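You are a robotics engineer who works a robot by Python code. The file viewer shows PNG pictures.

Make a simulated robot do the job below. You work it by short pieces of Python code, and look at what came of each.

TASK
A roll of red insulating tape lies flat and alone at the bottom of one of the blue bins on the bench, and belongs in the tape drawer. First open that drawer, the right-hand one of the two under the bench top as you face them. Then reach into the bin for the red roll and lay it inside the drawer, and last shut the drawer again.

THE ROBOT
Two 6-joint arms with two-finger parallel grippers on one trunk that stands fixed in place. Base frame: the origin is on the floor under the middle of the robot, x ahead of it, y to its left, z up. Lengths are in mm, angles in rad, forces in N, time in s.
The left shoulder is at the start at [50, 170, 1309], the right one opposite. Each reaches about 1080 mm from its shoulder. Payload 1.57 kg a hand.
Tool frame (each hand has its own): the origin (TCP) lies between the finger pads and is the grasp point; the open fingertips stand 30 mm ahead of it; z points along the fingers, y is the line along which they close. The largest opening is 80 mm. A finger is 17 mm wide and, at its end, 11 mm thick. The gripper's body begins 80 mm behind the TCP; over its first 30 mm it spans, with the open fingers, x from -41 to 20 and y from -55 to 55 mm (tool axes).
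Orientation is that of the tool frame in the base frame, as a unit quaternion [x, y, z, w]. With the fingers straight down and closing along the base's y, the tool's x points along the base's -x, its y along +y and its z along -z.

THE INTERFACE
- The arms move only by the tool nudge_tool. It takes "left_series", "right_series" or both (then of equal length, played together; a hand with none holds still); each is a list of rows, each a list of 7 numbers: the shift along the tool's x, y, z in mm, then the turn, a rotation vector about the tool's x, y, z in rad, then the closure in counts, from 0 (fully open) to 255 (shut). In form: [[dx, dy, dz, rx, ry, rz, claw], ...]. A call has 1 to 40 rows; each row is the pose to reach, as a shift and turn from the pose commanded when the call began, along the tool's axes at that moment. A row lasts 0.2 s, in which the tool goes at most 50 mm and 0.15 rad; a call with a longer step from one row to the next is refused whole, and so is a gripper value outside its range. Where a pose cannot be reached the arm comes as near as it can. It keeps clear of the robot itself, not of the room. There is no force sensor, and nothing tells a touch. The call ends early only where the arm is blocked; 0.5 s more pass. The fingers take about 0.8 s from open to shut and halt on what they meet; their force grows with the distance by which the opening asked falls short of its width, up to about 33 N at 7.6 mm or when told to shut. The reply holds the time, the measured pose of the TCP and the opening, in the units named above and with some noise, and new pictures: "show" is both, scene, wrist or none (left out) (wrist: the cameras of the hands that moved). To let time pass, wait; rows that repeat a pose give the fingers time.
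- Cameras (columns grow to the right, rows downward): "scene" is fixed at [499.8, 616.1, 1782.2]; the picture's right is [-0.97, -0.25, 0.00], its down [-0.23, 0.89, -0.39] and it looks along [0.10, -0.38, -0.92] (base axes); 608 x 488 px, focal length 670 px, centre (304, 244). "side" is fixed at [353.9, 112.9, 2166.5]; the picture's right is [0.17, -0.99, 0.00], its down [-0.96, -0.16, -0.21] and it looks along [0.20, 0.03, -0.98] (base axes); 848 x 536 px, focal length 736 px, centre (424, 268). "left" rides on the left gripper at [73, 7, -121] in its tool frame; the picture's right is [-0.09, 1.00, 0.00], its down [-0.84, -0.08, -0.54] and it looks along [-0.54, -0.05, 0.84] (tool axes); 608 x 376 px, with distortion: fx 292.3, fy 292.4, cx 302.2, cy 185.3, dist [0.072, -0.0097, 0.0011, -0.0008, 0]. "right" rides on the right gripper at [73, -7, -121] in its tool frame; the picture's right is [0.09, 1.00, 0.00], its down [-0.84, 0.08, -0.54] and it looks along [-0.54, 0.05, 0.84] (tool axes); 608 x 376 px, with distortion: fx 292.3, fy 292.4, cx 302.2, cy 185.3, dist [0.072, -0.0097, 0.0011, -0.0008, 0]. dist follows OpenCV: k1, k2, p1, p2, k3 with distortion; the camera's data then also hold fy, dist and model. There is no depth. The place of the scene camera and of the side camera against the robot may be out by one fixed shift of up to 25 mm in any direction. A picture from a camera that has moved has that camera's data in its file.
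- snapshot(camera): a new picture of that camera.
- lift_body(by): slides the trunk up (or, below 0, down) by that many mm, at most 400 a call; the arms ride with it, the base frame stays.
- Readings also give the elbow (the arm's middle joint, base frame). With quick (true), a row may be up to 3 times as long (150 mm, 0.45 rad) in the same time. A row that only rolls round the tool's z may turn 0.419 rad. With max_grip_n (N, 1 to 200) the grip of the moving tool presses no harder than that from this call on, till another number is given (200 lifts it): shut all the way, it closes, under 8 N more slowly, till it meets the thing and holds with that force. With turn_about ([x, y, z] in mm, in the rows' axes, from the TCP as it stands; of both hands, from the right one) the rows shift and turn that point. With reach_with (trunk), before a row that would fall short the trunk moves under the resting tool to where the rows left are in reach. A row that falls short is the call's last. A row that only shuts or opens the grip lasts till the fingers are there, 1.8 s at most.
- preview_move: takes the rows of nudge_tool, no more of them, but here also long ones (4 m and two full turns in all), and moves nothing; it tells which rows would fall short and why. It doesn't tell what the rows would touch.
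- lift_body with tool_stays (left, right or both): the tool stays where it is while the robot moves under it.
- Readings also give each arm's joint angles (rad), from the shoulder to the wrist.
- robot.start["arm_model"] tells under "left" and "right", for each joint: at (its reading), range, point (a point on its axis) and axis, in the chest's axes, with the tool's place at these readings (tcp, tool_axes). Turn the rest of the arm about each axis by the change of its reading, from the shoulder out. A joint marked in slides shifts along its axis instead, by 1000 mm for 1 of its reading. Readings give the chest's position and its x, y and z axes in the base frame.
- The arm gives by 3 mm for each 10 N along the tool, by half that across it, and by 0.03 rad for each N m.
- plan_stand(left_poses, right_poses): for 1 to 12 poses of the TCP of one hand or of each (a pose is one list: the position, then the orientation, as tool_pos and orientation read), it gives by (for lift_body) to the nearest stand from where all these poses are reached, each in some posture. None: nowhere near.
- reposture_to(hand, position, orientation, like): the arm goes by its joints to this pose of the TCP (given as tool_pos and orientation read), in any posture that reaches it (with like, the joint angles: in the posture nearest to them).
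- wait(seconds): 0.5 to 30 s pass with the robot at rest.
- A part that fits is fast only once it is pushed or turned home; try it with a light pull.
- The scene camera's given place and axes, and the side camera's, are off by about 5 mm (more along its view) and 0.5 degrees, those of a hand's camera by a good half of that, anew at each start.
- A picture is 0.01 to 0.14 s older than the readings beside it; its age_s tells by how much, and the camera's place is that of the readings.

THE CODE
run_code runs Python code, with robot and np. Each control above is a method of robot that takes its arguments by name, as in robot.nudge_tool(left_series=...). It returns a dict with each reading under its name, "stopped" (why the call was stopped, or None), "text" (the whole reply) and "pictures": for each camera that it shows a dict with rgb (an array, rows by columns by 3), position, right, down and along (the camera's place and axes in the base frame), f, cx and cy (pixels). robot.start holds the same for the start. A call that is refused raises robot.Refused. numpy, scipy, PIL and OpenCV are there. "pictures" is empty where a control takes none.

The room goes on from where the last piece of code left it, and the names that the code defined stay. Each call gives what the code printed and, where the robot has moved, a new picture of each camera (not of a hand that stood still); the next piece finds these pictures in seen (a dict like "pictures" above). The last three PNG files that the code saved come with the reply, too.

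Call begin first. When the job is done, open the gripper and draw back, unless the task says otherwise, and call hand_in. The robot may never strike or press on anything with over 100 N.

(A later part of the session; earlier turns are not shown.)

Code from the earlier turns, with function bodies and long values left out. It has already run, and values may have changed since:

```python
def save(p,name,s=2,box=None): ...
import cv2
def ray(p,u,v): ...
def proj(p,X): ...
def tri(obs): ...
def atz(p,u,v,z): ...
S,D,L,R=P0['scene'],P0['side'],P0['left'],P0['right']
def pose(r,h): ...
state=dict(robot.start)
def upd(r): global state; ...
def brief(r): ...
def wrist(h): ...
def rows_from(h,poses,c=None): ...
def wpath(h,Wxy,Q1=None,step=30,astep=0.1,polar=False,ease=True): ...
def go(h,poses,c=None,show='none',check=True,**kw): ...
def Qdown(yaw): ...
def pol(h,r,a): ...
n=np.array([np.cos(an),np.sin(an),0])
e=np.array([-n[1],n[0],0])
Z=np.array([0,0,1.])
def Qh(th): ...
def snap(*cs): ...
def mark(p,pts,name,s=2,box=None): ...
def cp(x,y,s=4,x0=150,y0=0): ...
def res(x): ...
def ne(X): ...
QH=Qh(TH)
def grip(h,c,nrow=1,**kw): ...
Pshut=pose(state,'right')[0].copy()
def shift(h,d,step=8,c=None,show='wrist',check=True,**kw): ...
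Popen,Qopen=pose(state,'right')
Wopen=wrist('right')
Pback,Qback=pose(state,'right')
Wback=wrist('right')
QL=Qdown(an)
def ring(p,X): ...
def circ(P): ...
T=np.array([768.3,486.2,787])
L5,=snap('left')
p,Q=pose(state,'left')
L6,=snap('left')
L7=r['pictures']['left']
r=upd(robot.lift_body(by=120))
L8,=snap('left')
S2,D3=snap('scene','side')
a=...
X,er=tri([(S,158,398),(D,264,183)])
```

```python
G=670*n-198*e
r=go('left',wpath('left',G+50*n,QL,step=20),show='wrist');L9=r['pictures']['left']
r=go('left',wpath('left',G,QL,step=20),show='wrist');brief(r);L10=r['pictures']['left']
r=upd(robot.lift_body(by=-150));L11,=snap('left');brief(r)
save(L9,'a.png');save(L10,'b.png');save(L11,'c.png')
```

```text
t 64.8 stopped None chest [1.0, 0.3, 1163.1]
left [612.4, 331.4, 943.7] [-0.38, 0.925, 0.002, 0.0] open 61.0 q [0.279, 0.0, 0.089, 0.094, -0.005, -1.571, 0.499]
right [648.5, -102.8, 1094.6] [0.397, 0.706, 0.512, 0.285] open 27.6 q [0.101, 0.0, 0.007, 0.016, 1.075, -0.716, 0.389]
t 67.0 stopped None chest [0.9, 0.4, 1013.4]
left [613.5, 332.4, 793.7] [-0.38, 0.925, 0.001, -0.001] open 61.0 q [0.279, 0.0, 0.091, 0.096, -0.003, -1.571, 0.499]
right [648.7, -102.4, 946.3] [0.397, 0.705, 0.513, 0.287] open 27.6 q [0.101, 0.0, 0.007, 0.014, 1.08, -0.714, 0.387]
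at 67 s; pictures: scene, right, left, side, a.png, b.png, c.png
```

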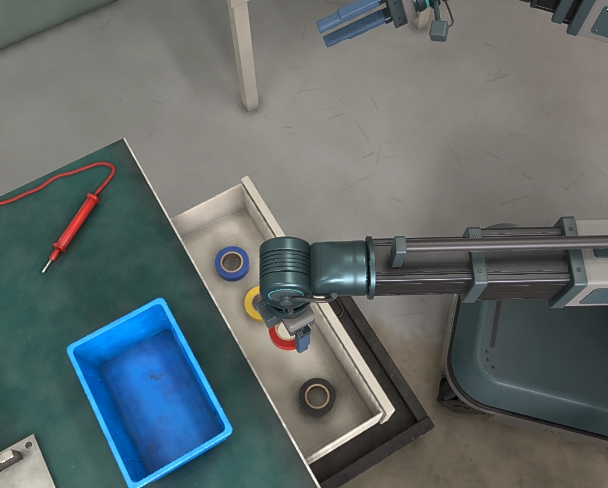

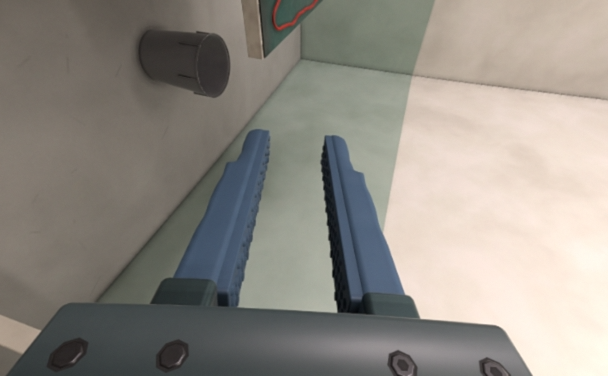

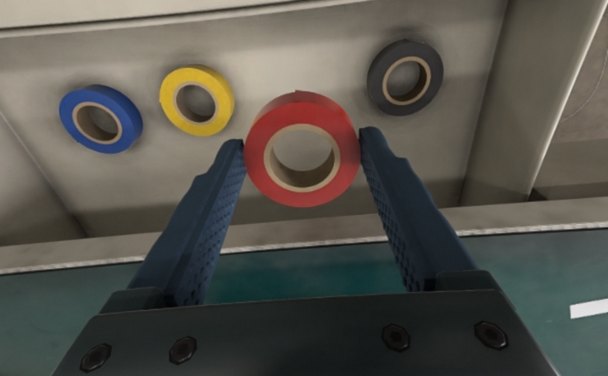

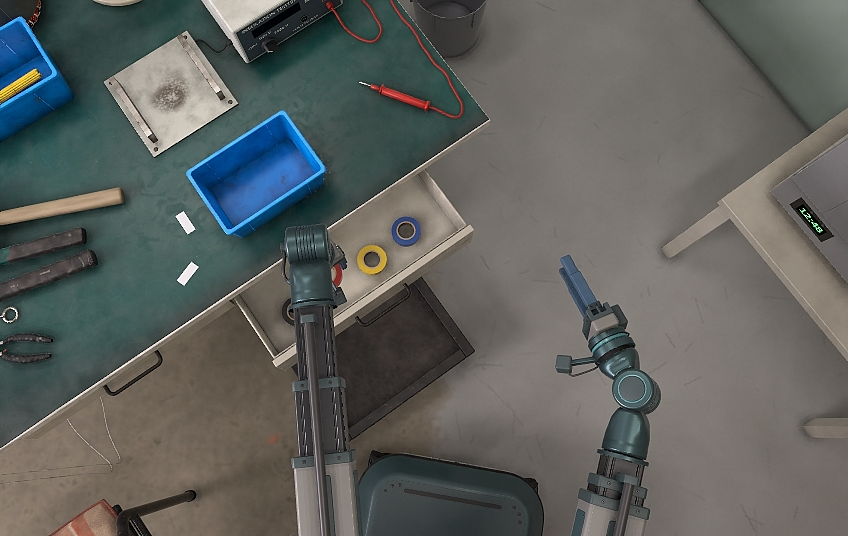

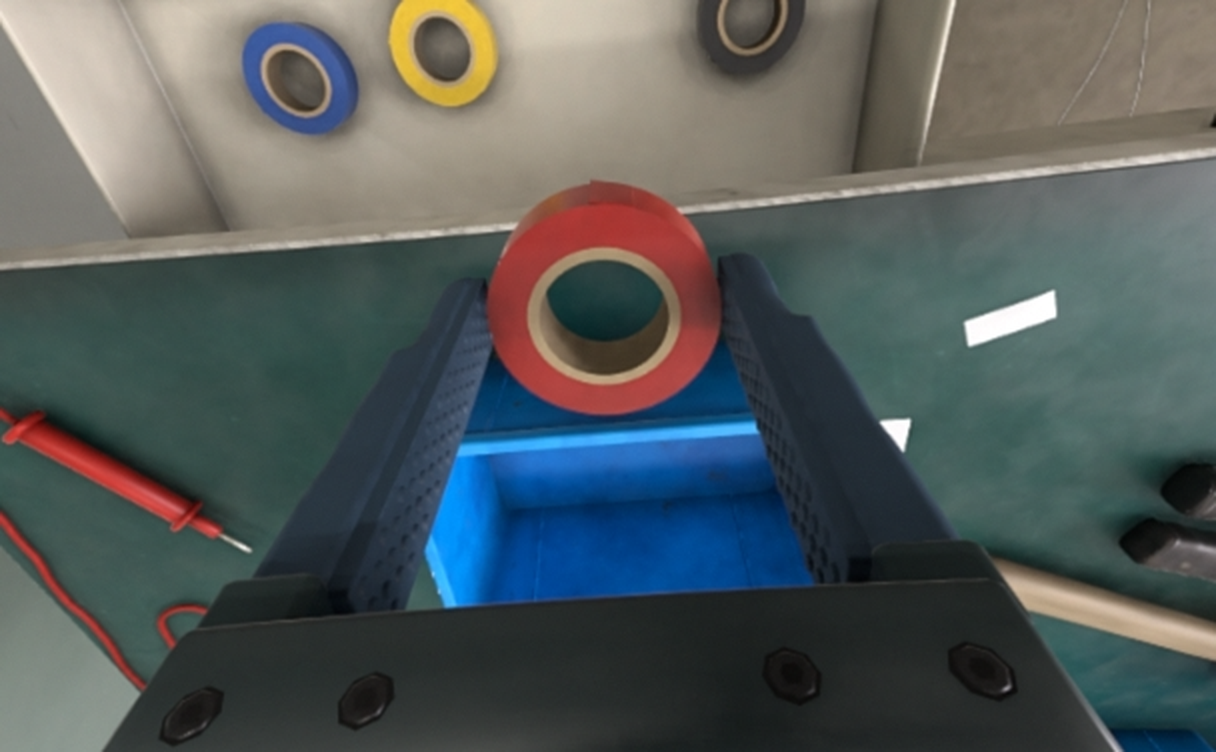

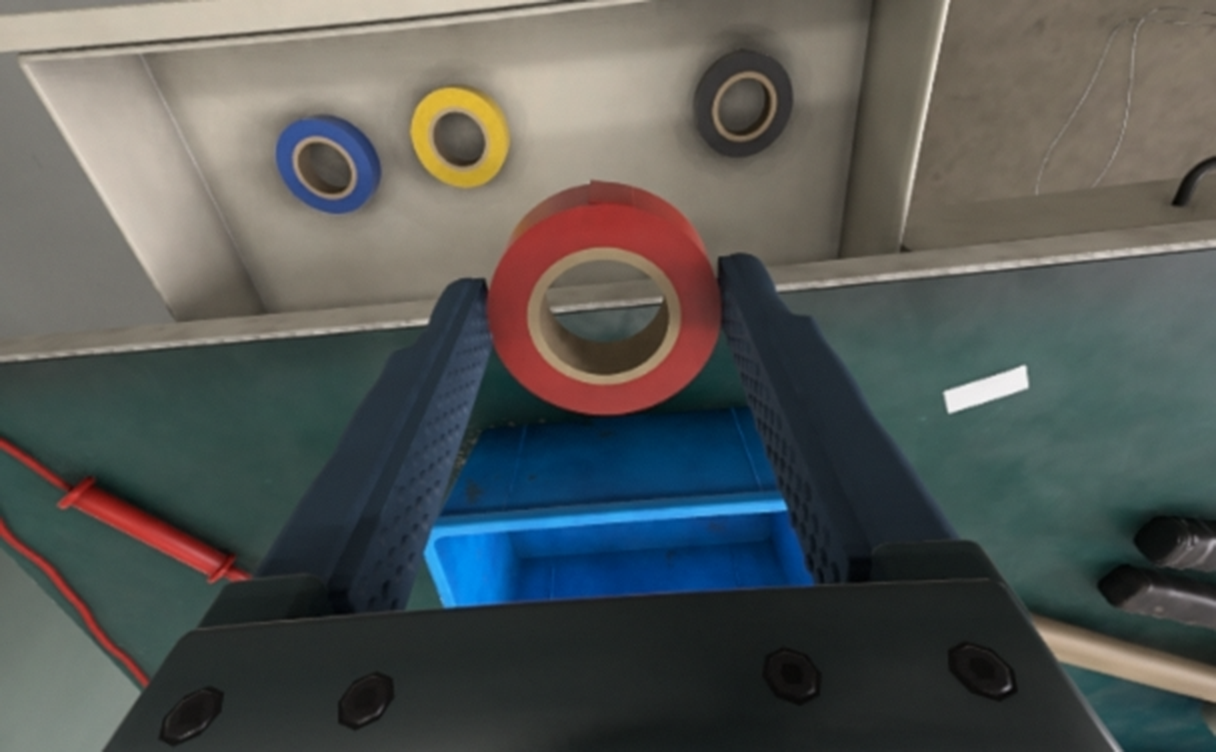

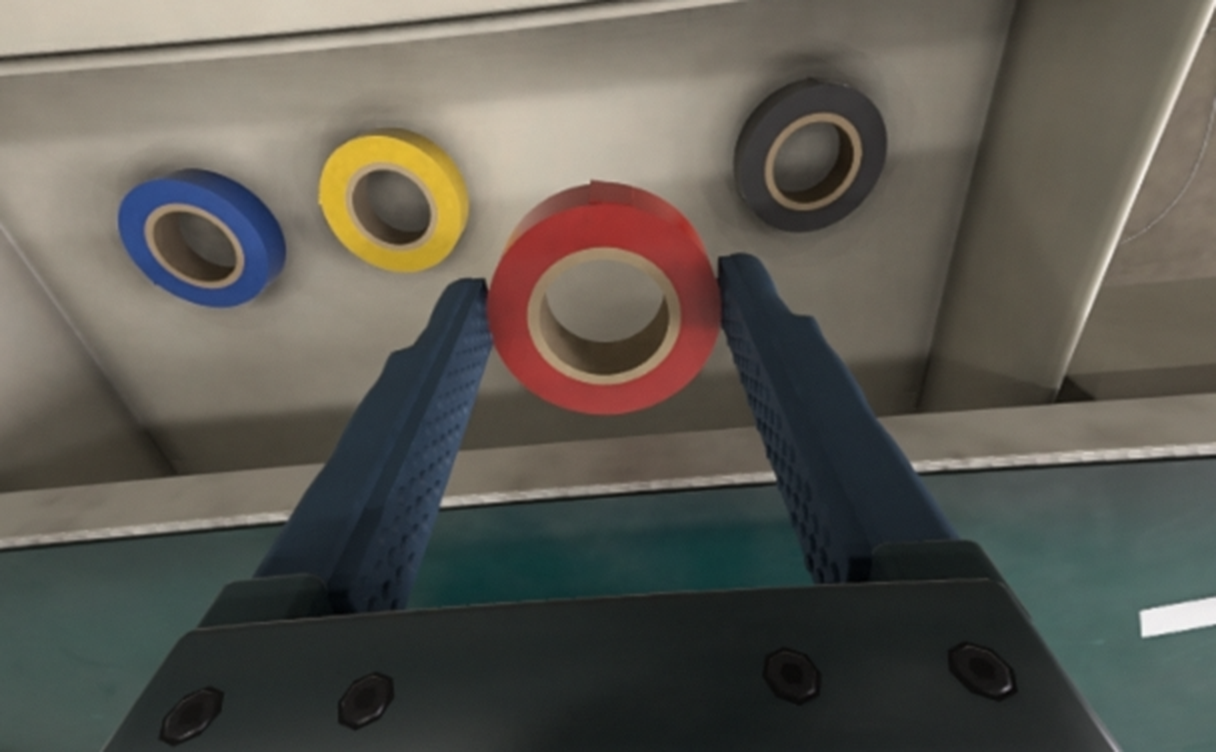

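```python
h2=lambda x,y:(x/2-.5,y/2-.5)
for nm,a,b,c in [('blue',(296,80),(324,167),(194,245)),('yellow',(441,48),(458,139),(391,206)),('black',(752,21),(744,106),(813,162))]:
    X,er=tri([(L9,*h2(*a)),(L10,*h2(*b)),(L11,*h2(*c))]);print(nm,ne(X),er)
print('edge',[ne(atz(L11,*h2(*uv),765)) for uv in [(200,530),(600,490),(1000,465)]])
print('front inner top',[ne(atz(L11,*h2(*uv),705)) for uv in [(200,60),(600,18)]])
r=upd(robot.lift_body(by=-85));L12,=snap('left');brief(r);save(L12,'a.png')
```

```text
blue [ 681.743 -390.571  643.448] [0.339 0.477 0.176]
yellow [ 671.212 -295.413  643.093] [0.603 0.229 0.432]
black [ 673.004 -100.729  633.13 ] [1.745 1.793 1.358]
edge [array([ 745.723, -347.216,  765.   ]), array([ 742.822, -204.899,  765.   ]), array([743.469, -71.595, 765.   ])]
front inner top [array([ 606.364, -314.641,  705.   ]), array([ 605.211, -190.935,  705.   ])]
t 68.5 stopped None chest [1.9, 0.3, 928.1]
left [613.1, 331.6, 708.9] [-0.38, 0.925, 0.001, -0.001] open 61.0 q [0.279, 0.0, 0.089, 0.096, -0.003, -1.571, 0.499]
right [649.5, -103.0, 860.2] [0.397, 0.705, 0.513, 0.287] open 27.6 q [0.103, 0.0, 0.007, 0.016, 1.079, -0.716, 0.387]
at 69 s; pictures: scene, right, left, side, a.png
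```

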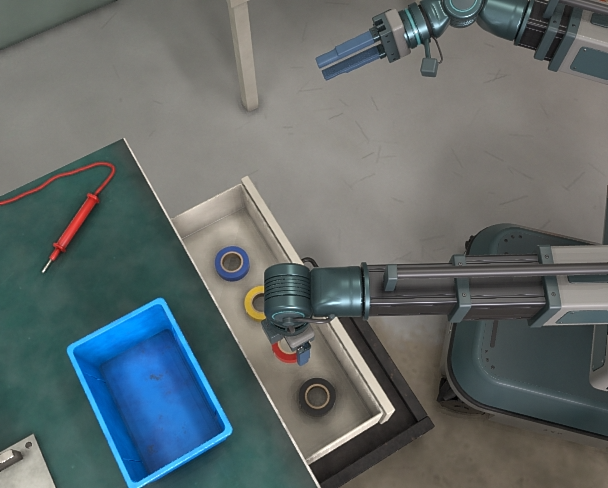

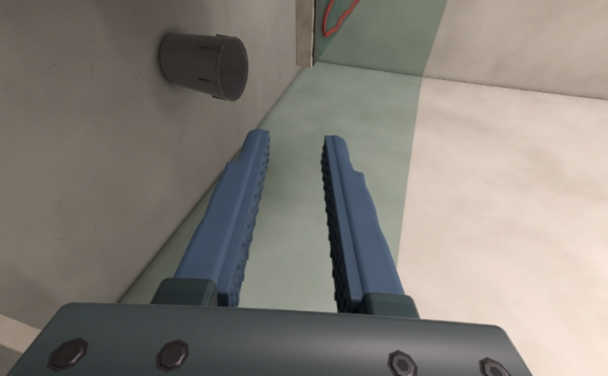

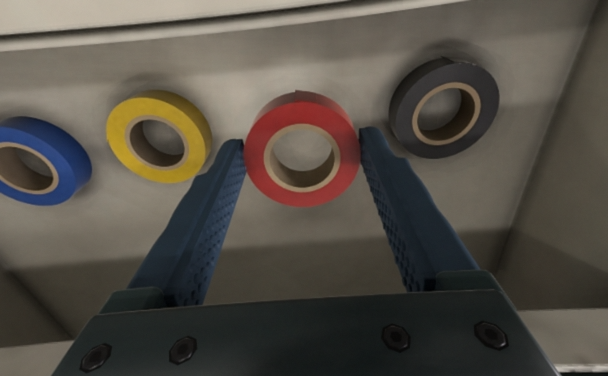

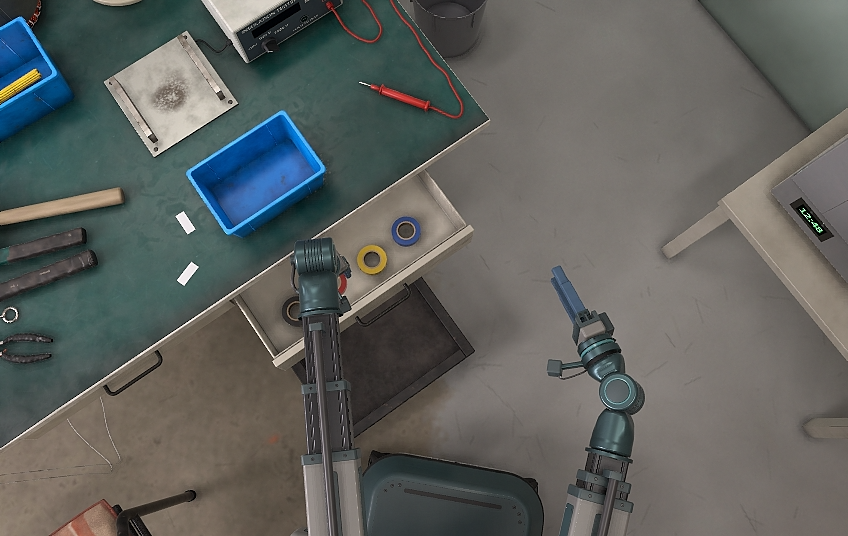

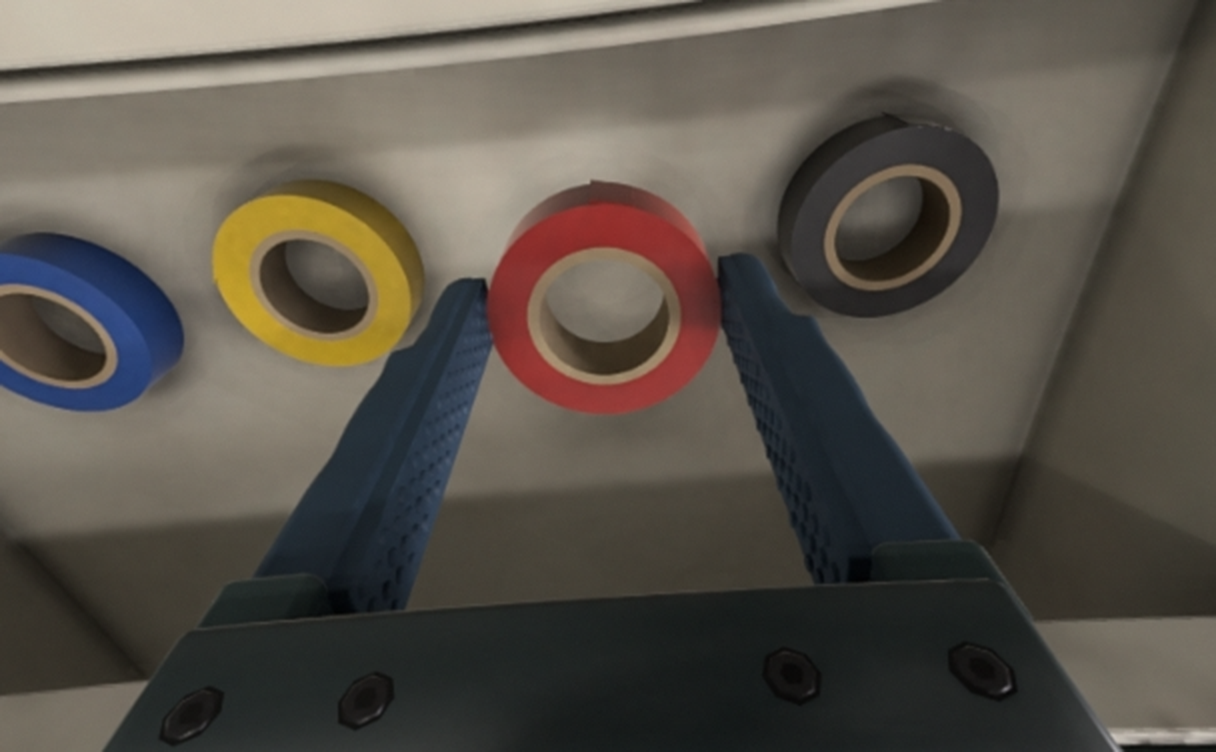

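```python
def yring(p):
    im=p['rgb'].astype(float)
    m=((im[...,2]<0.48*im[...,1])&(im[...,1]>0.72*im[...,0])&(im[...,1]>95)).astype(np.uint8)
    cs,hi=cv2.findContours(m,cv2.RETR_CCOMP,cv2.CHAIN_APPROX_NONE)
    cs=sorted(cs,key=lambda c:-cv2.contourArea(c))[:2]
    return cs[1][:,0,:].astype(float)
for z in (634,638,642,646):
    print(z)
    for p in (L9,L10,L11,L12):
        print('  ',circ(np.array([ne(atz(p,u,v,z)) for u,v in yring(p)])))
for nm,b,c,d in [('yellow',(458,139),(391,206),(314,285)),('black',(744,106),(813,162),(893,228))]:
    X,er=tri([(L10,*h2(*b)),(L11,*h2(*c)),(L12,*h2(*d))]);print(nm,ne(X),er)
def circles(p,C,zs,R_,name,box,s=6):
    pts=[np.array([C[0],C[1],z])+R_*np.array([np.cos(a),np.sin(a),0]) for z in zs for a in np.linspace(0,2*np.pi,24,endpoint=False)]
    mark(p,pts,name,s,box)
c=circ(np.array([atz(L12,u,v,640) for u,v in yring(L12)]))
circles(L12,c,[640,621],17.5,'a.png',(95,75,225,195))
```

```text
634
   [ 672.912 -297.74    21.998    0.308]
   [ 673.645 -296.83    22.101    0.342]
   [ 675.372 -298.436   22.091    0.264]
   [ 678.278 -303.821   22.485    0.239]
638
   [ 672.668 -296.775   21.794    0.305]
   [ 672.923 -295.842   21.897    0.339]
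   [ 674.266 -296.889   21.778    0.26 ]
   [ 676.641 -301.544   22.031    0.234]
642
   [ 672.425 -295.809   21.59     0.302]
   [ 672.201 -294.854   21.692    0.335]
   [ 673.159 -295.342   21.464    0.256]
   [ 675.003 -299.267   21.577    0.229]
646
   [ 672.182 -294.843   21.386    0.299]
   [ 671.479 -293.865   21.488    0.332]
   [ 672.053 -293.795   21.15     0.252]
   [ 673.365 -296.991   21.123    0.224]
yellow [ 669.048 -292.232  653.161] [0.52  1.028 0.572]
black [ 669.22  -104.727  648.733] [0.845 0.394 1.115]
at 69 s; pictures: a.png
```

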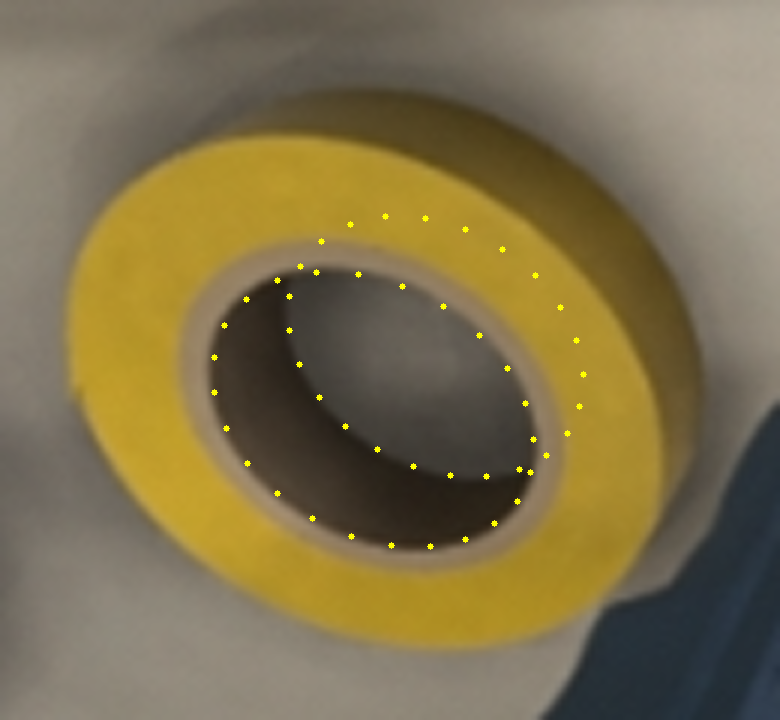

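```python
r=upd(robot.lift_body(by=float(676-state['left_tool_pos'][2])));L13,=snap('left');brief(r);save(L13,'a.png')
for z in (642,646,650,654):
    print(z)
    for p in (L10,L11,L12,L13):
        print('  ',circ(np.array([ne(atz(p,u,v,z)) for u,v in yring(p)])))
p,Q=pose(state,'left')
print('red',[circ(np.array([ne(atz(L13,u,v,p[2]-16.7)) for u,v in c])) for c in ring(L13,p-16.7*Z)])
```

```text
t 69.6 stopped None chest [1.2, -0.7, 896.5]
left [612.8, 332.0, 676.3] [-0.38, 0.925, 0.001, -0.001] open 61.0 q [0.279, 0.0, 0.091, 0.096, -0.003, -1.571, 0.499]
right [649.0, -104.0, 827.3] [0.397, 0.705, 0.513, 0.287] open 27.6 q [0.103, 0.0, 0.007, 0.016, 1.079, -0.716, 0.386]
642
   [ 672.201 -294.854   21.692    0.335]
   [ 673.159 -295.342   21.464    0.256]
   [ 675.003 -299.267   21.577    0.229]
   [ 673.578 -297.016   21.337    0.184]
646
   [ 671.479 -293.865   21.488    0.332]
   [ 672.053 -293.795   21.15     0.252]
   [ 673.365 -296.991   21.123    0.224]
   [ 671.585 -294.249   20.786    0.179]
650
   [ 670.757 -292.877   21.283    0.329]
   [ 670.947 -292.248   20.836    0.249]
   [ 671.728 -294.714   20.67     0.219]
   [ 669.592 -291.482   20.236    0.174]
654
   [ 670.035 -291.889   21.078    0.326]
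   [ 669.84  -290.701   20.522    0.245]
   [ 670.09  -292.437   20.216    0.215]
   [ 667.599 -288.716   19.685    0.17 ]
red [array([ 668.196, -196.794,   30.34 ,    1.603]), array([ 668.809, -196.508,   20.533,    0.149])]
at 70 s; pictures: scene, right, left, side, a.png
```

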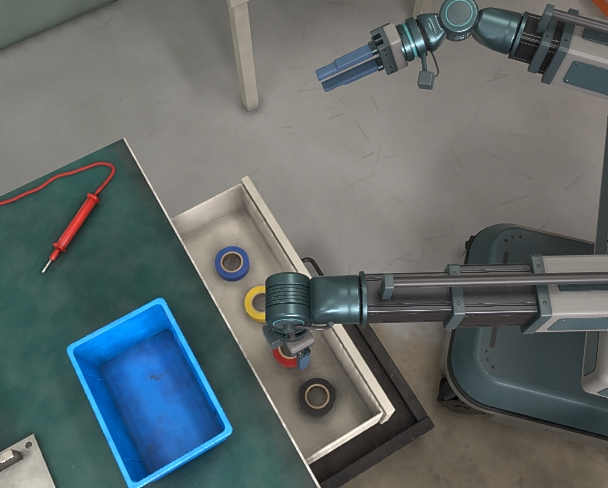

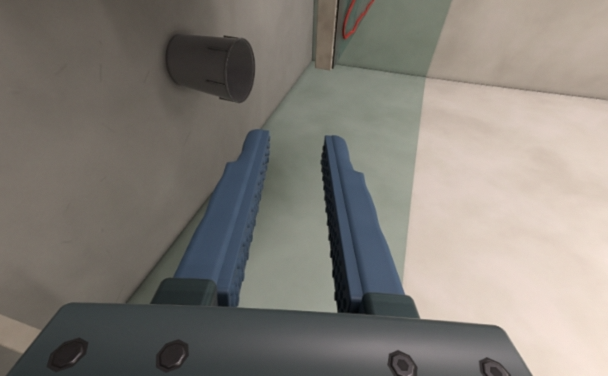

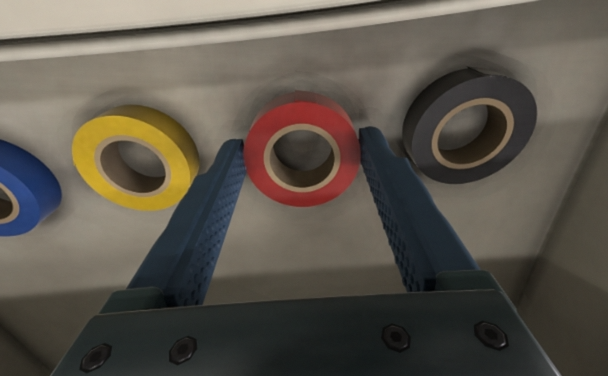

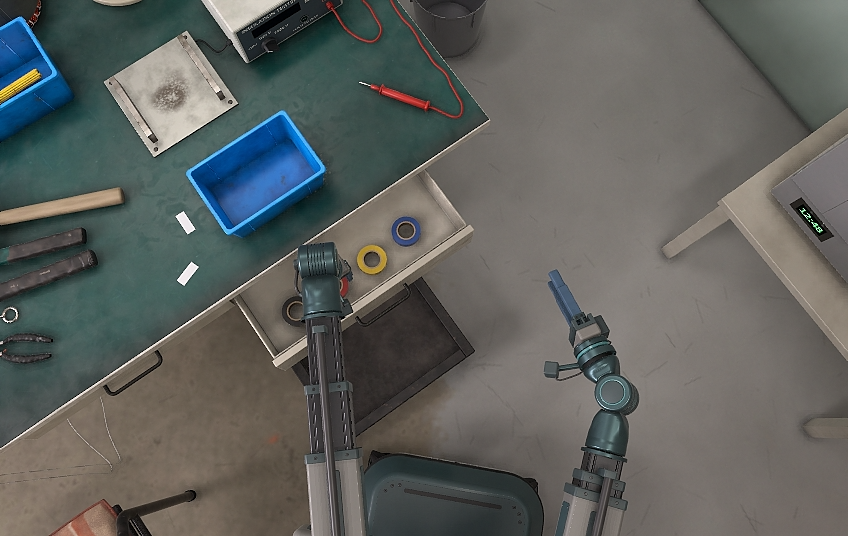

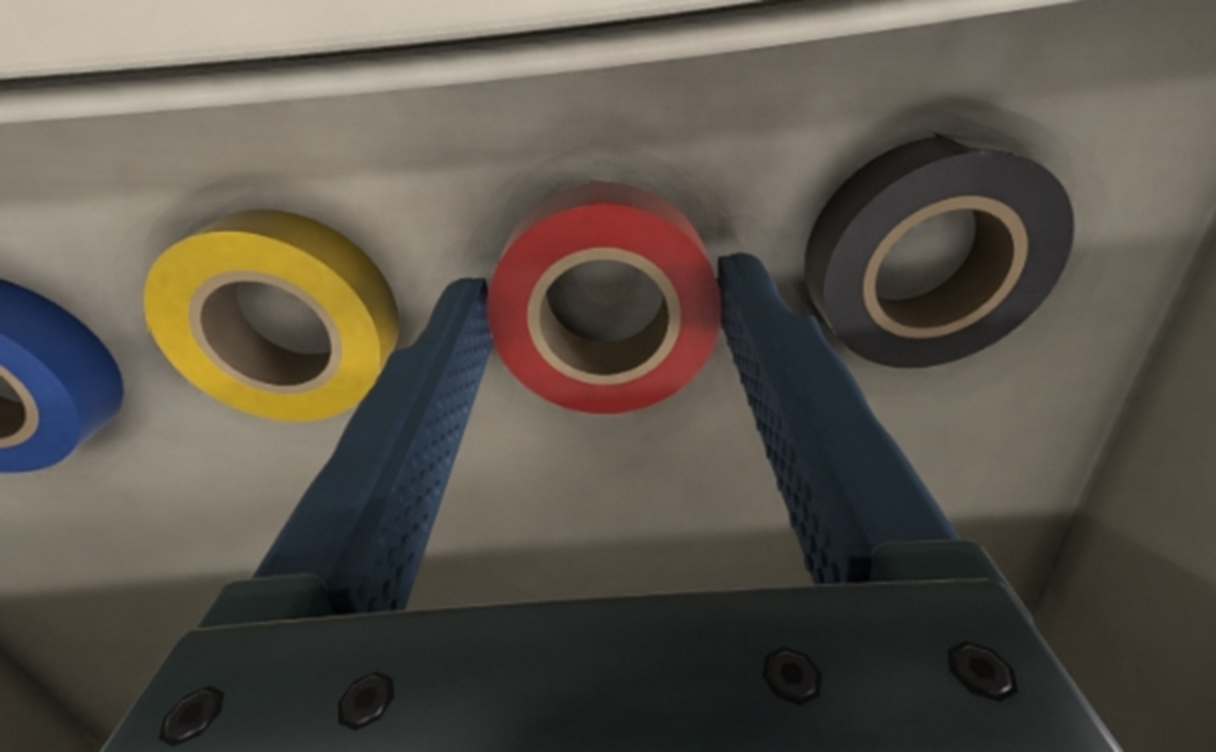

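```python
r=upd(robot.lift_body(by=-8));brief(r)
r=upd(robot.lift_body(by=float(664-state['left_tool_pos'][2])));L14,=snap('left');brief(r);save(L14,'a.png')
p,Q=pose(state,'left')
print('red',[circ(np.array([ne(atz(L14,u,v,p[2]-16.7)) for u,v in c])) for c in ring(L14,p-16.7*Z)])
for z in (644,647.5,651):print(z,circ(np.array([ne(atz(L14,u,v,z)) for u,v in yring(L14)])))
```

```text
t 70.2 stopped None chest [0.9, 1.1, 888.2]
left [612.8, 331.6, 667.0] [-0.38, 0.925, 0.001, -0.001] open 61.0 q [0.279, 0.0, 0.089, 0.094, -0.003, -1.571, 0.499]
right [648.2, -103.7, 819.0] [0.397, 0.705, 0.513, 0.287] open 27.6 q [0.103, 0.0, 0.007, 0.014, 1.08, -0.716, 0.386]
t 70.8 stopped None chest [2.2, 1.0, 885.3]
left [612.6, 333.2, 664.3] [-0.38, 0.925, 0.001, -0.001] open 61.0 q [0.279, 0.0, 0.091, 0.096, -0.003, -1.571, 0.499]
right [648.5, -103.4, 816.0] [0.396, 0.706, 0.512, 0.286] open 27.6 q [0.103, 0.0, 0.007, 0.014, 1.077, -0.717, 0.387]
red [array([ 668.773, -197.659,   30.468,    2.036]), array([ 669.211, -196.895,   20.869,    0.283])]
644 [ 672.422 -296.47    21.146    0.186]
647.5 [ 670.549 -293.877   20.629    0.182]
651 [ 668.677 -291.284   20.112    0.177]
at 71 s; pictures: scene, right, left, side, a.png
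```

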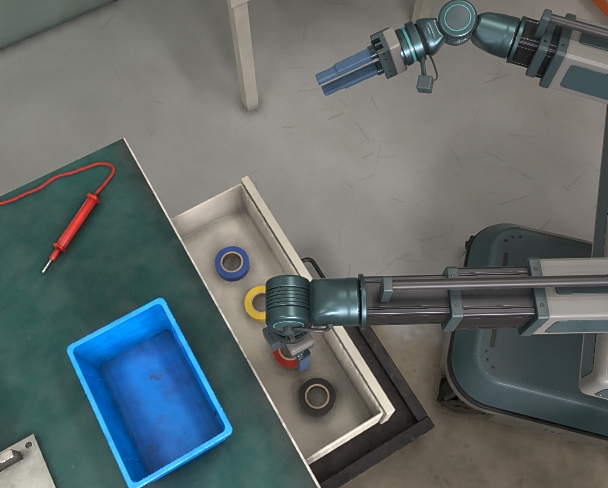

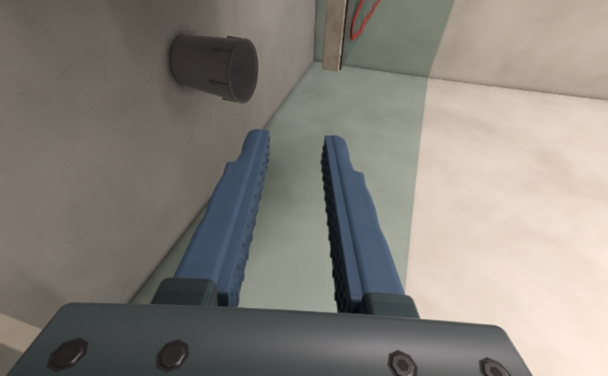

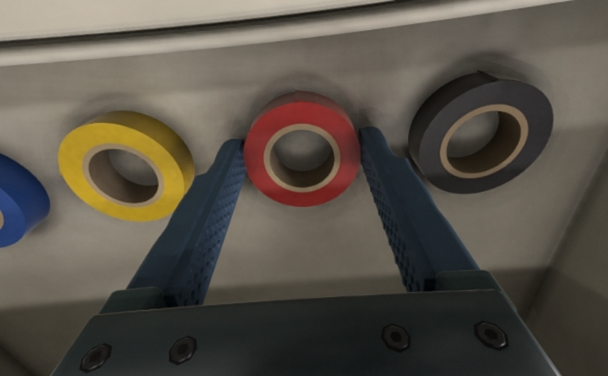

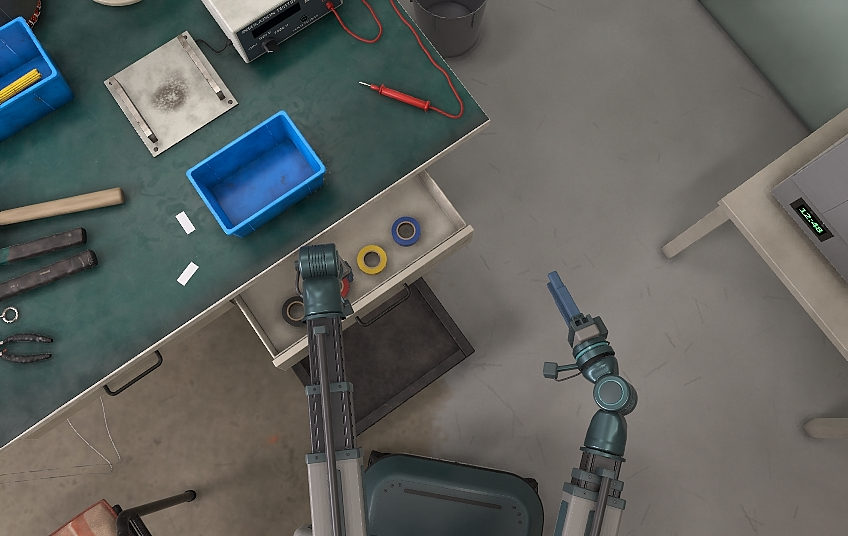

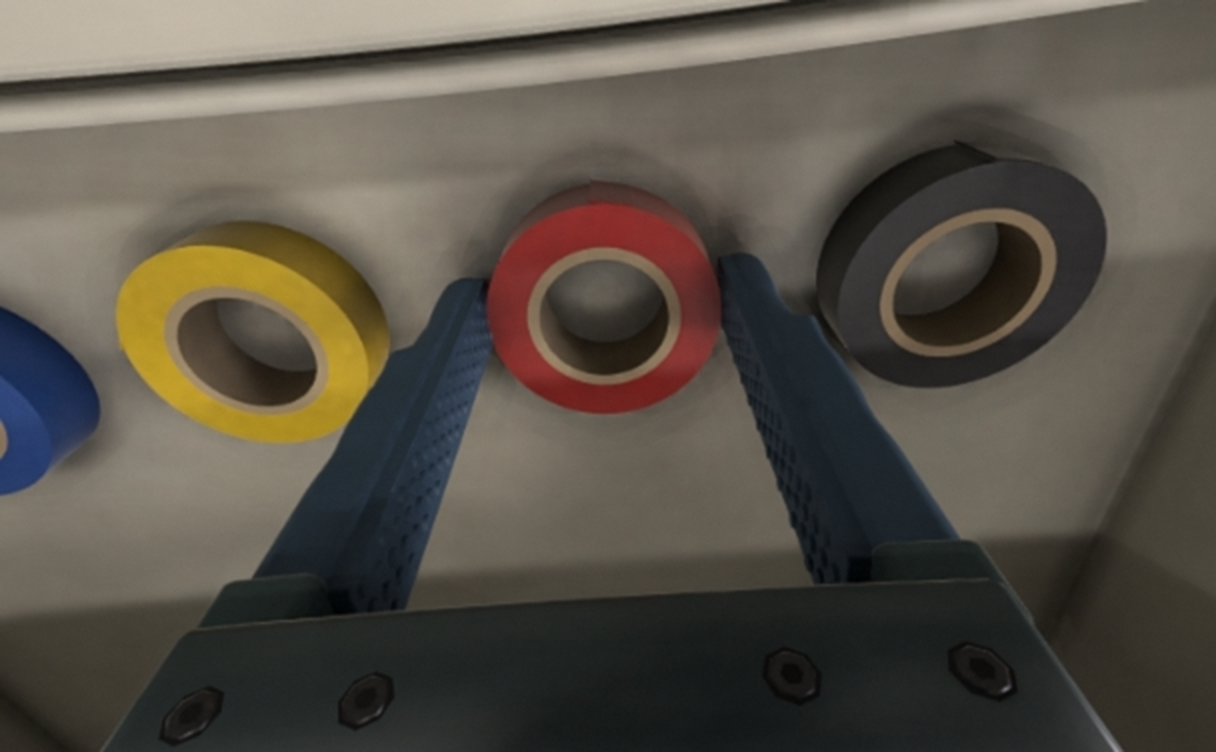

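```python
r=grip('left',15,2,show='wrist');brief(r);L15=r['pictures']['left'];save(L15,'a.png')
p,Q=pose(state,'left')
print('red',[circ(np.array([ne(atz(L15,u,v,p[2]-16.7)) for u,v in c])) for c in ring(L15,p-16.7*Z)])
r=upd(robot.lift_body(by=30));r=upd(robot.lift_body(by=190));brief(r)
```

```text
t 71.9 stopped None chest [2.2, 1.0, 885.5]
left [612.3, 333.1, 664.6] [-0.38, 0.925, 0.002, -0.001] open 75.1 q [0.279, 0.0, 0.091, 0.096, -0.003, -1.573, 0.499]
right [648.4, -103.5, 816.3] [0.396, 0.706, 0.512, 0.286] open 27.6 q [0.103, 0.0, 0.007, 0.014, 1.077, -0.717, 0.389]
red [array([ 667.654, -196.601,   30.599,    0.564]), array([ 668.029, -196.47 ,   20.498,    0.151])]
t 75.6 stopped None chest [1.7, 0.9, 1104.4]
left [613.6, 333.5, 883.5] [-0.38, 0.925, 0.002, -0.001] open 75.1 q [0.281, 0.0, 0.091, 0.096, -0.003, -1.573, 0.499]
right [648.4, -102.7, 1035.9] [0.396, 0.706, 0.513, 0.285] open 27.6 q [0.103, 0.0, 0.007, 0.016, 1.08, -0.716, 0.386]
at 76 s; pictures: scene, right, left, side, a.png
```

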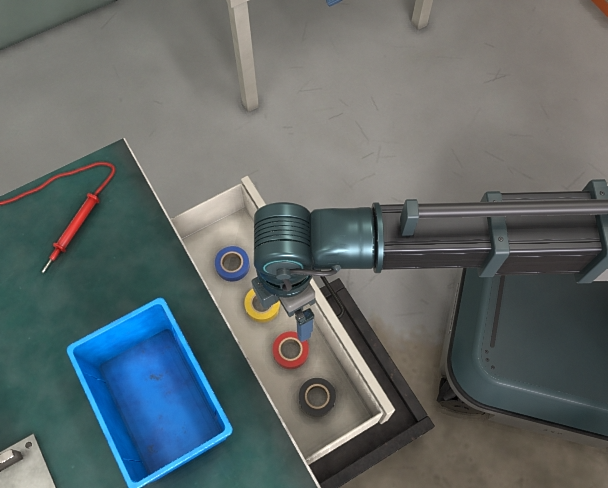

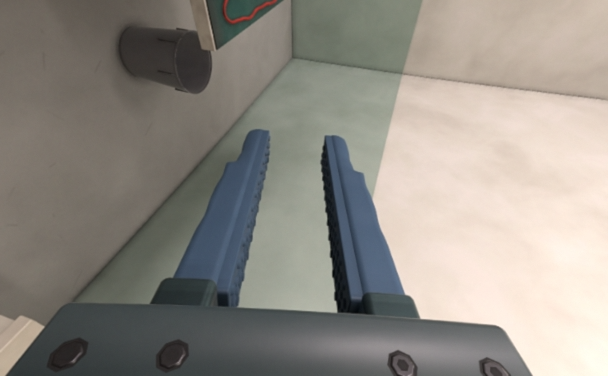

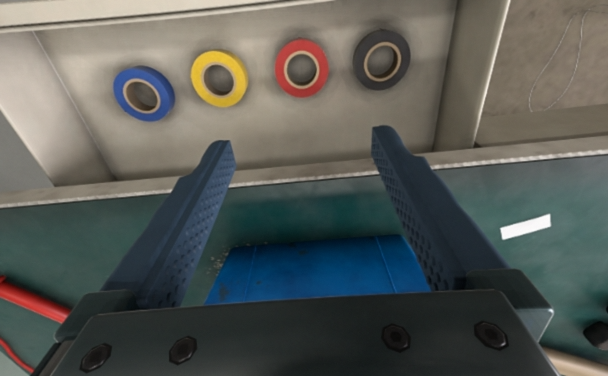

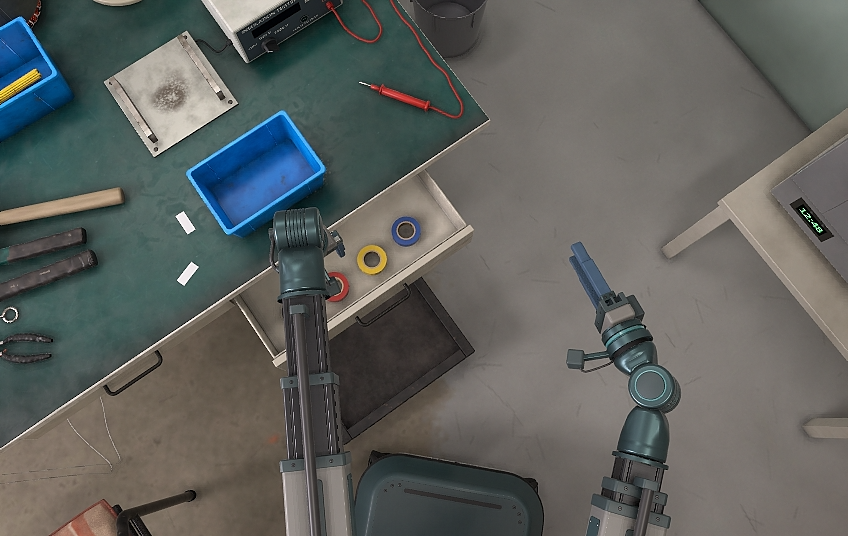

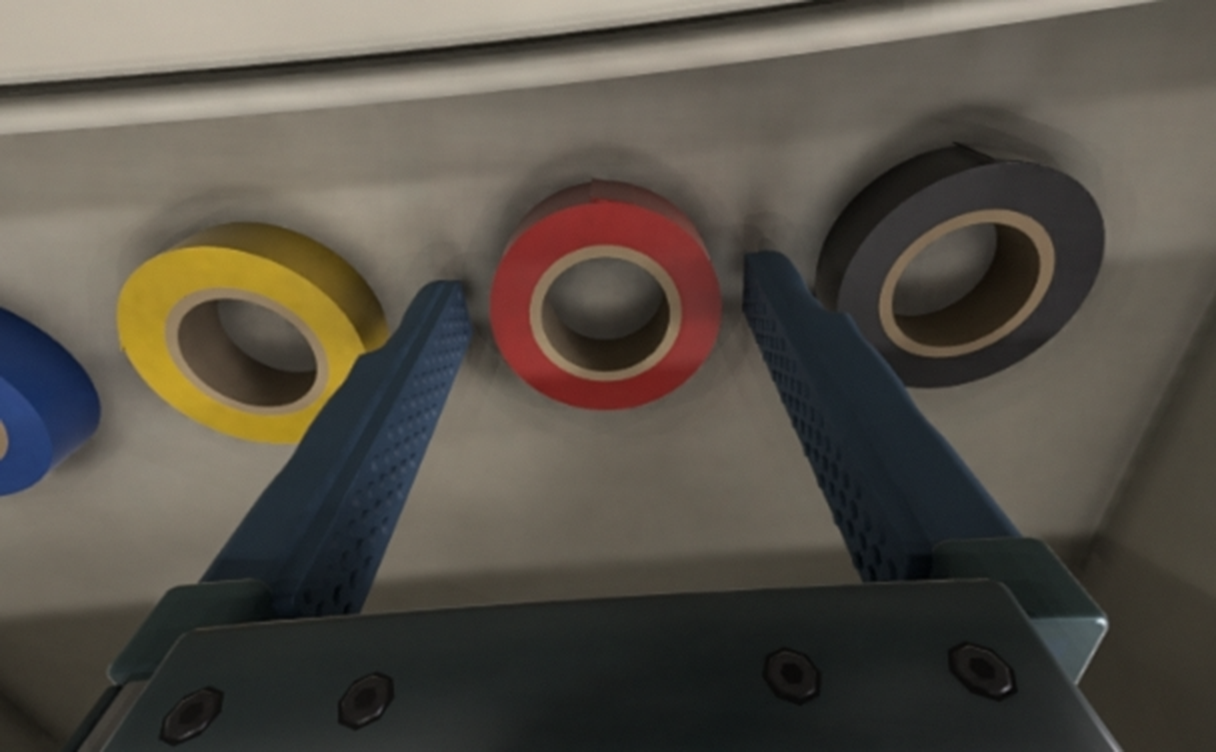

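```python
r=go('left',wpath('left',pol('left',415,1.15),Qdown(1.15),polar=True),c=0);brief(r)
r=go('right',wpath('right',Wback,Qback,polar=True));brief(r);print(ne(pose(state,'right')[0]),ne(Pback))
r=upd(robot.lift_body(by=float(Pback[2]+90-state['right_tool_pos'][2])));brief(r)
```

```text
t 79.1 stopped None chest [0.6, 1.1, 1104.9]
left [218.2, 547.6, 883.9] [-0.543, 0.84, -0.001, 0.0] open 80.1 q [1.154, 0.0, 0.005, 0.009, 0.003, -1.573, -0.003]
right [649.3, -103.0, 1037.8] [0.396, 0.706, 0.513, 0.286] open 27.6 q [0.103, 0.0, 0.007, 0.016, 1.08, -0.716, 0.386]
t 81.8 stopped None chest [1.6, 0.6, 1105.7]
left [218.6, 547.9, 884.4] [-0.543, 0.839, -0.001, -0.001] open 80.1 q [1.15, 0.0, 0.005, 0.009, 0.002, -1.573, -0.002]
right [535.3, 177.4, 1035.7] [0.214, 0.783, 0.562, 0.158] open 27.6 q [-0.419, 0.0, 0.003, 0.01, 1.045, -0.682, 0.417]
[ 504.396 -252.194 1035.7  ] [ 503.973 -252.901  669.9  ]
t 85.4 stopped None chest [0.8, -0.4, 829.0]
left [220.2, 548.1, 609.4] [-0.543, 0.839, -0.001, -0.001] open 80.1 q [1.15, 0.0, 0.005, 0.009, 0.002, -1.573, -0.002]
right [535.1, 178.6, 760.4] [0.214, 0.783, 0.563, 0.156] open 27.6 q [-0.417, 0.0, 0.003, 0.01, 1.047, -0.684, 0.417]
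at 85 s; pictures: scene, right, left, side
```

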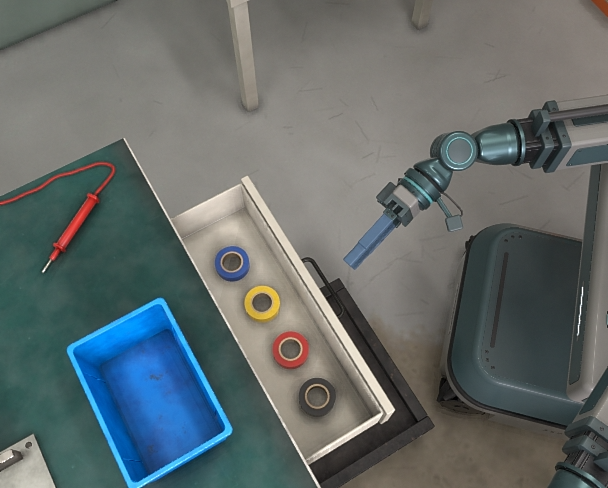

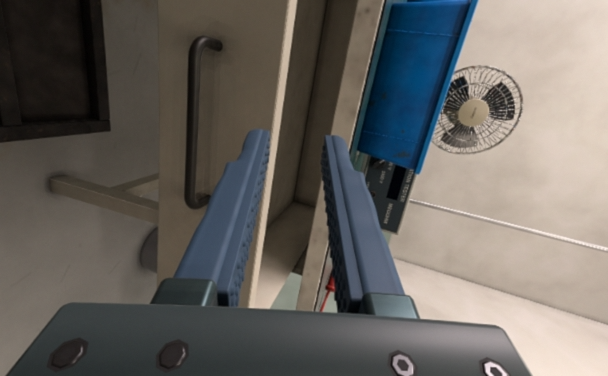

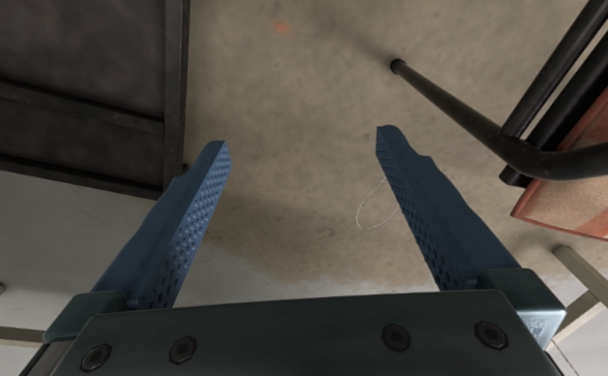

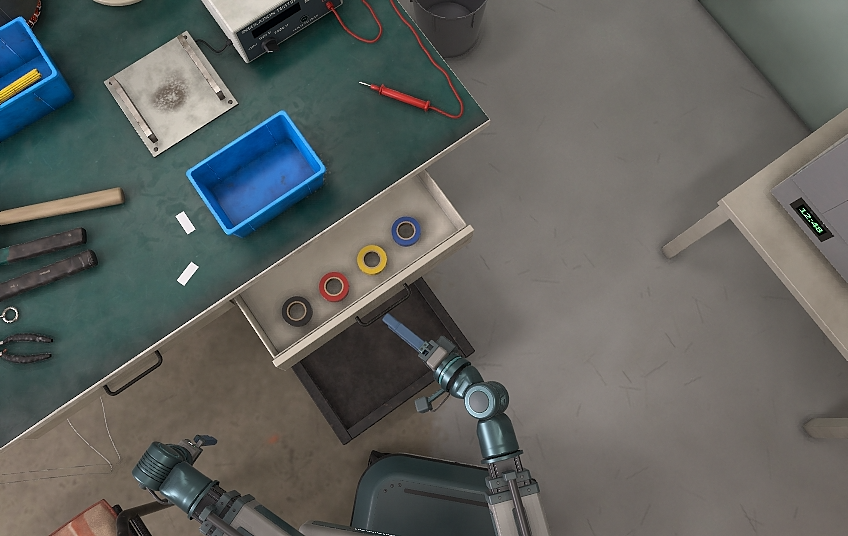

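```python
r=upd(robot.lift_body(by=float(Wopen[2]-wrist('right')[2])));brief(r);print(Wopen,wrist('right'))
r=go('right',wpath('right',Wopen-1*n,QH,step=5,astep=0.04),show='wrist');brief(r);print(ne(pose(state,'right')[0]),ne(Popen))
save(r['pictures']['right'],'a.png',3,(180,0,430,250))
```

```text
t 87.1 stopped None chest [0.6, 2.4, 736.5]
left [218.5, 547.0, 516.3] [-0.543, 0.839, -0.001, -0.001] open 80.1 q [1.15, 0.0, 0.005, 0.009, 0.002, -1.573, 0.0]
right [534.9, 177.5, 667.9] [0.214, 0.783, 0.563, 0.156] open 27.6 q [-0.419, 0.0, 0.003, 0.01, 1.047, -0.684, 0.417]
[414.587  53.612 736.914] [428.163  -1.742 737.754]
t 89.8 stopped None chest [0.6, 2.5, 736.4]
left [217.8, 548.1, 514.8] [-0.543, 0.839, -0.002, 0.0] open 80.1 q [1.152, 0.0, 0.005, 0.009, 0.002, -1.573, -0.002]
right [564.0, 200.1, 668.7] [0.307, 0.748, 0.543, 0.225] open 27.6 q [-0.545, 0.0, 0.01, 0.017, 0.642, -0.394, 0.888]
[ 540.749 -256.373  668.7  ] [ 541.31  -254.109  670.7  ]
at 90 s; pictures: scene, right, left, side, a.png
```

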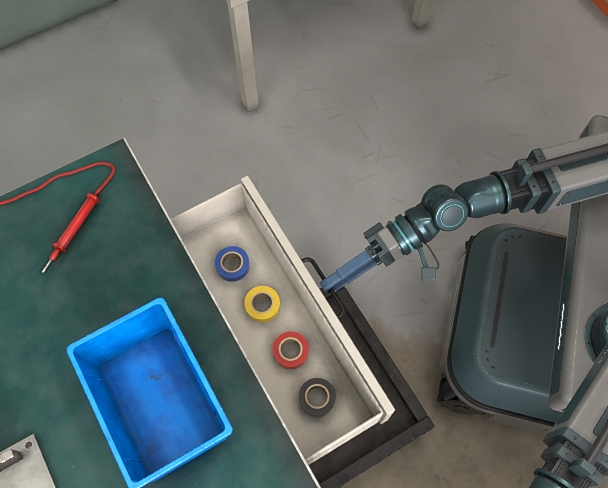

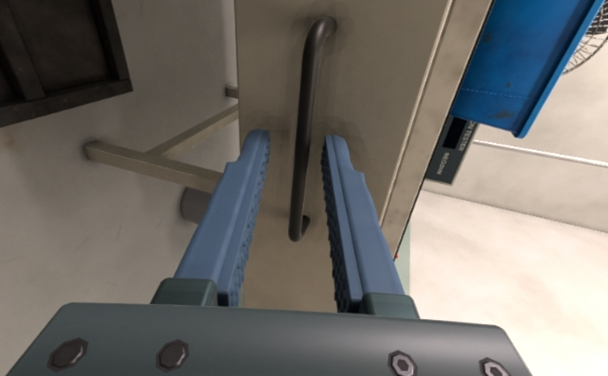

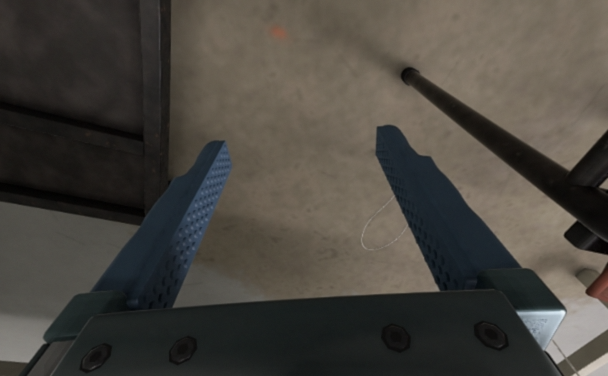

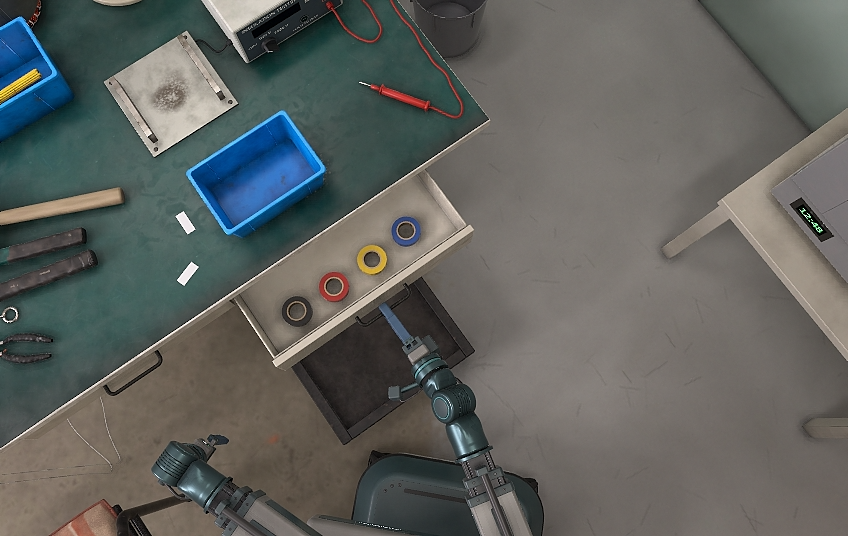

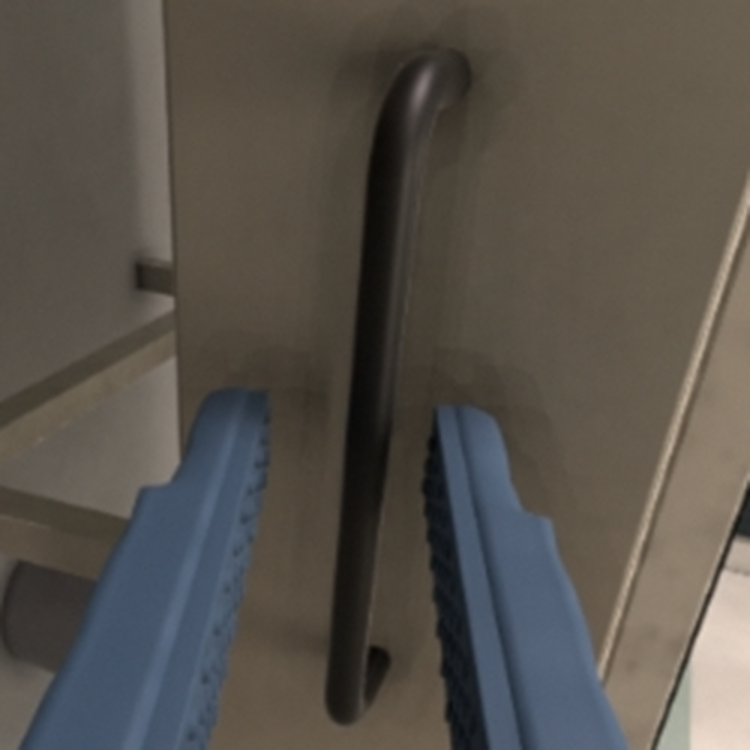

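```python
r=upd(robot.lift_body(by=3.5))
r=grip('right',255,2,show='wrist');brief(r);Pc=pose(state,'right')[0];print(ne(Pc));save(r['pictures']['right'],'a.png',3,(180,0,430,250))
r=shift('right',162*n,step=6);brief(r);print(ne(pose(state,'right')[0]),ne(Pshut));save(r['pictures']['right'],'b.png',3,(180,0,430,250))
```

```text
t 91.5 stopped None chest [0.0, 0.1, 738.7]
left [217.7, 547.0, 519.2] [-0.543, 0.839, -0.002, 0.0] open 80.1 q [1.15, 0.0, 0.005, 0.009, 0.002, -1.573, 0.0]
right [563.3, 199.1, 672.2] [0.307, 0.746, 0.546, 0.225] open 7.5 q [-0.545, 0.0, 0.01, 0.017, 0.651, -0.389, 0.88]
[ 539.547 -256.587  672.2  ]
t 97.3 stopped None chest [-0.8, 0.8, 740.4]
left [219.1, 547.2, 519.3] [-0.543, 0.839, -0.002, 0.0] open 80.1 q [1.15, 0.0, 0.005, 0.009, 0.002, -1.573, -0.002]
right [675.9, 314.8, 672.1] [0.308, 0.748, 0.544, 0.225] open 7.5 q [-0.609, 0.0, 0.089, 0.096, 0.504, -0.358, 1.037]
[ 700.975 -254.113  672.1  ] [ 717.946 -253.942  671.3  ]
at 97 s; pictures: scene, right, left, side, a.png, b.png
```

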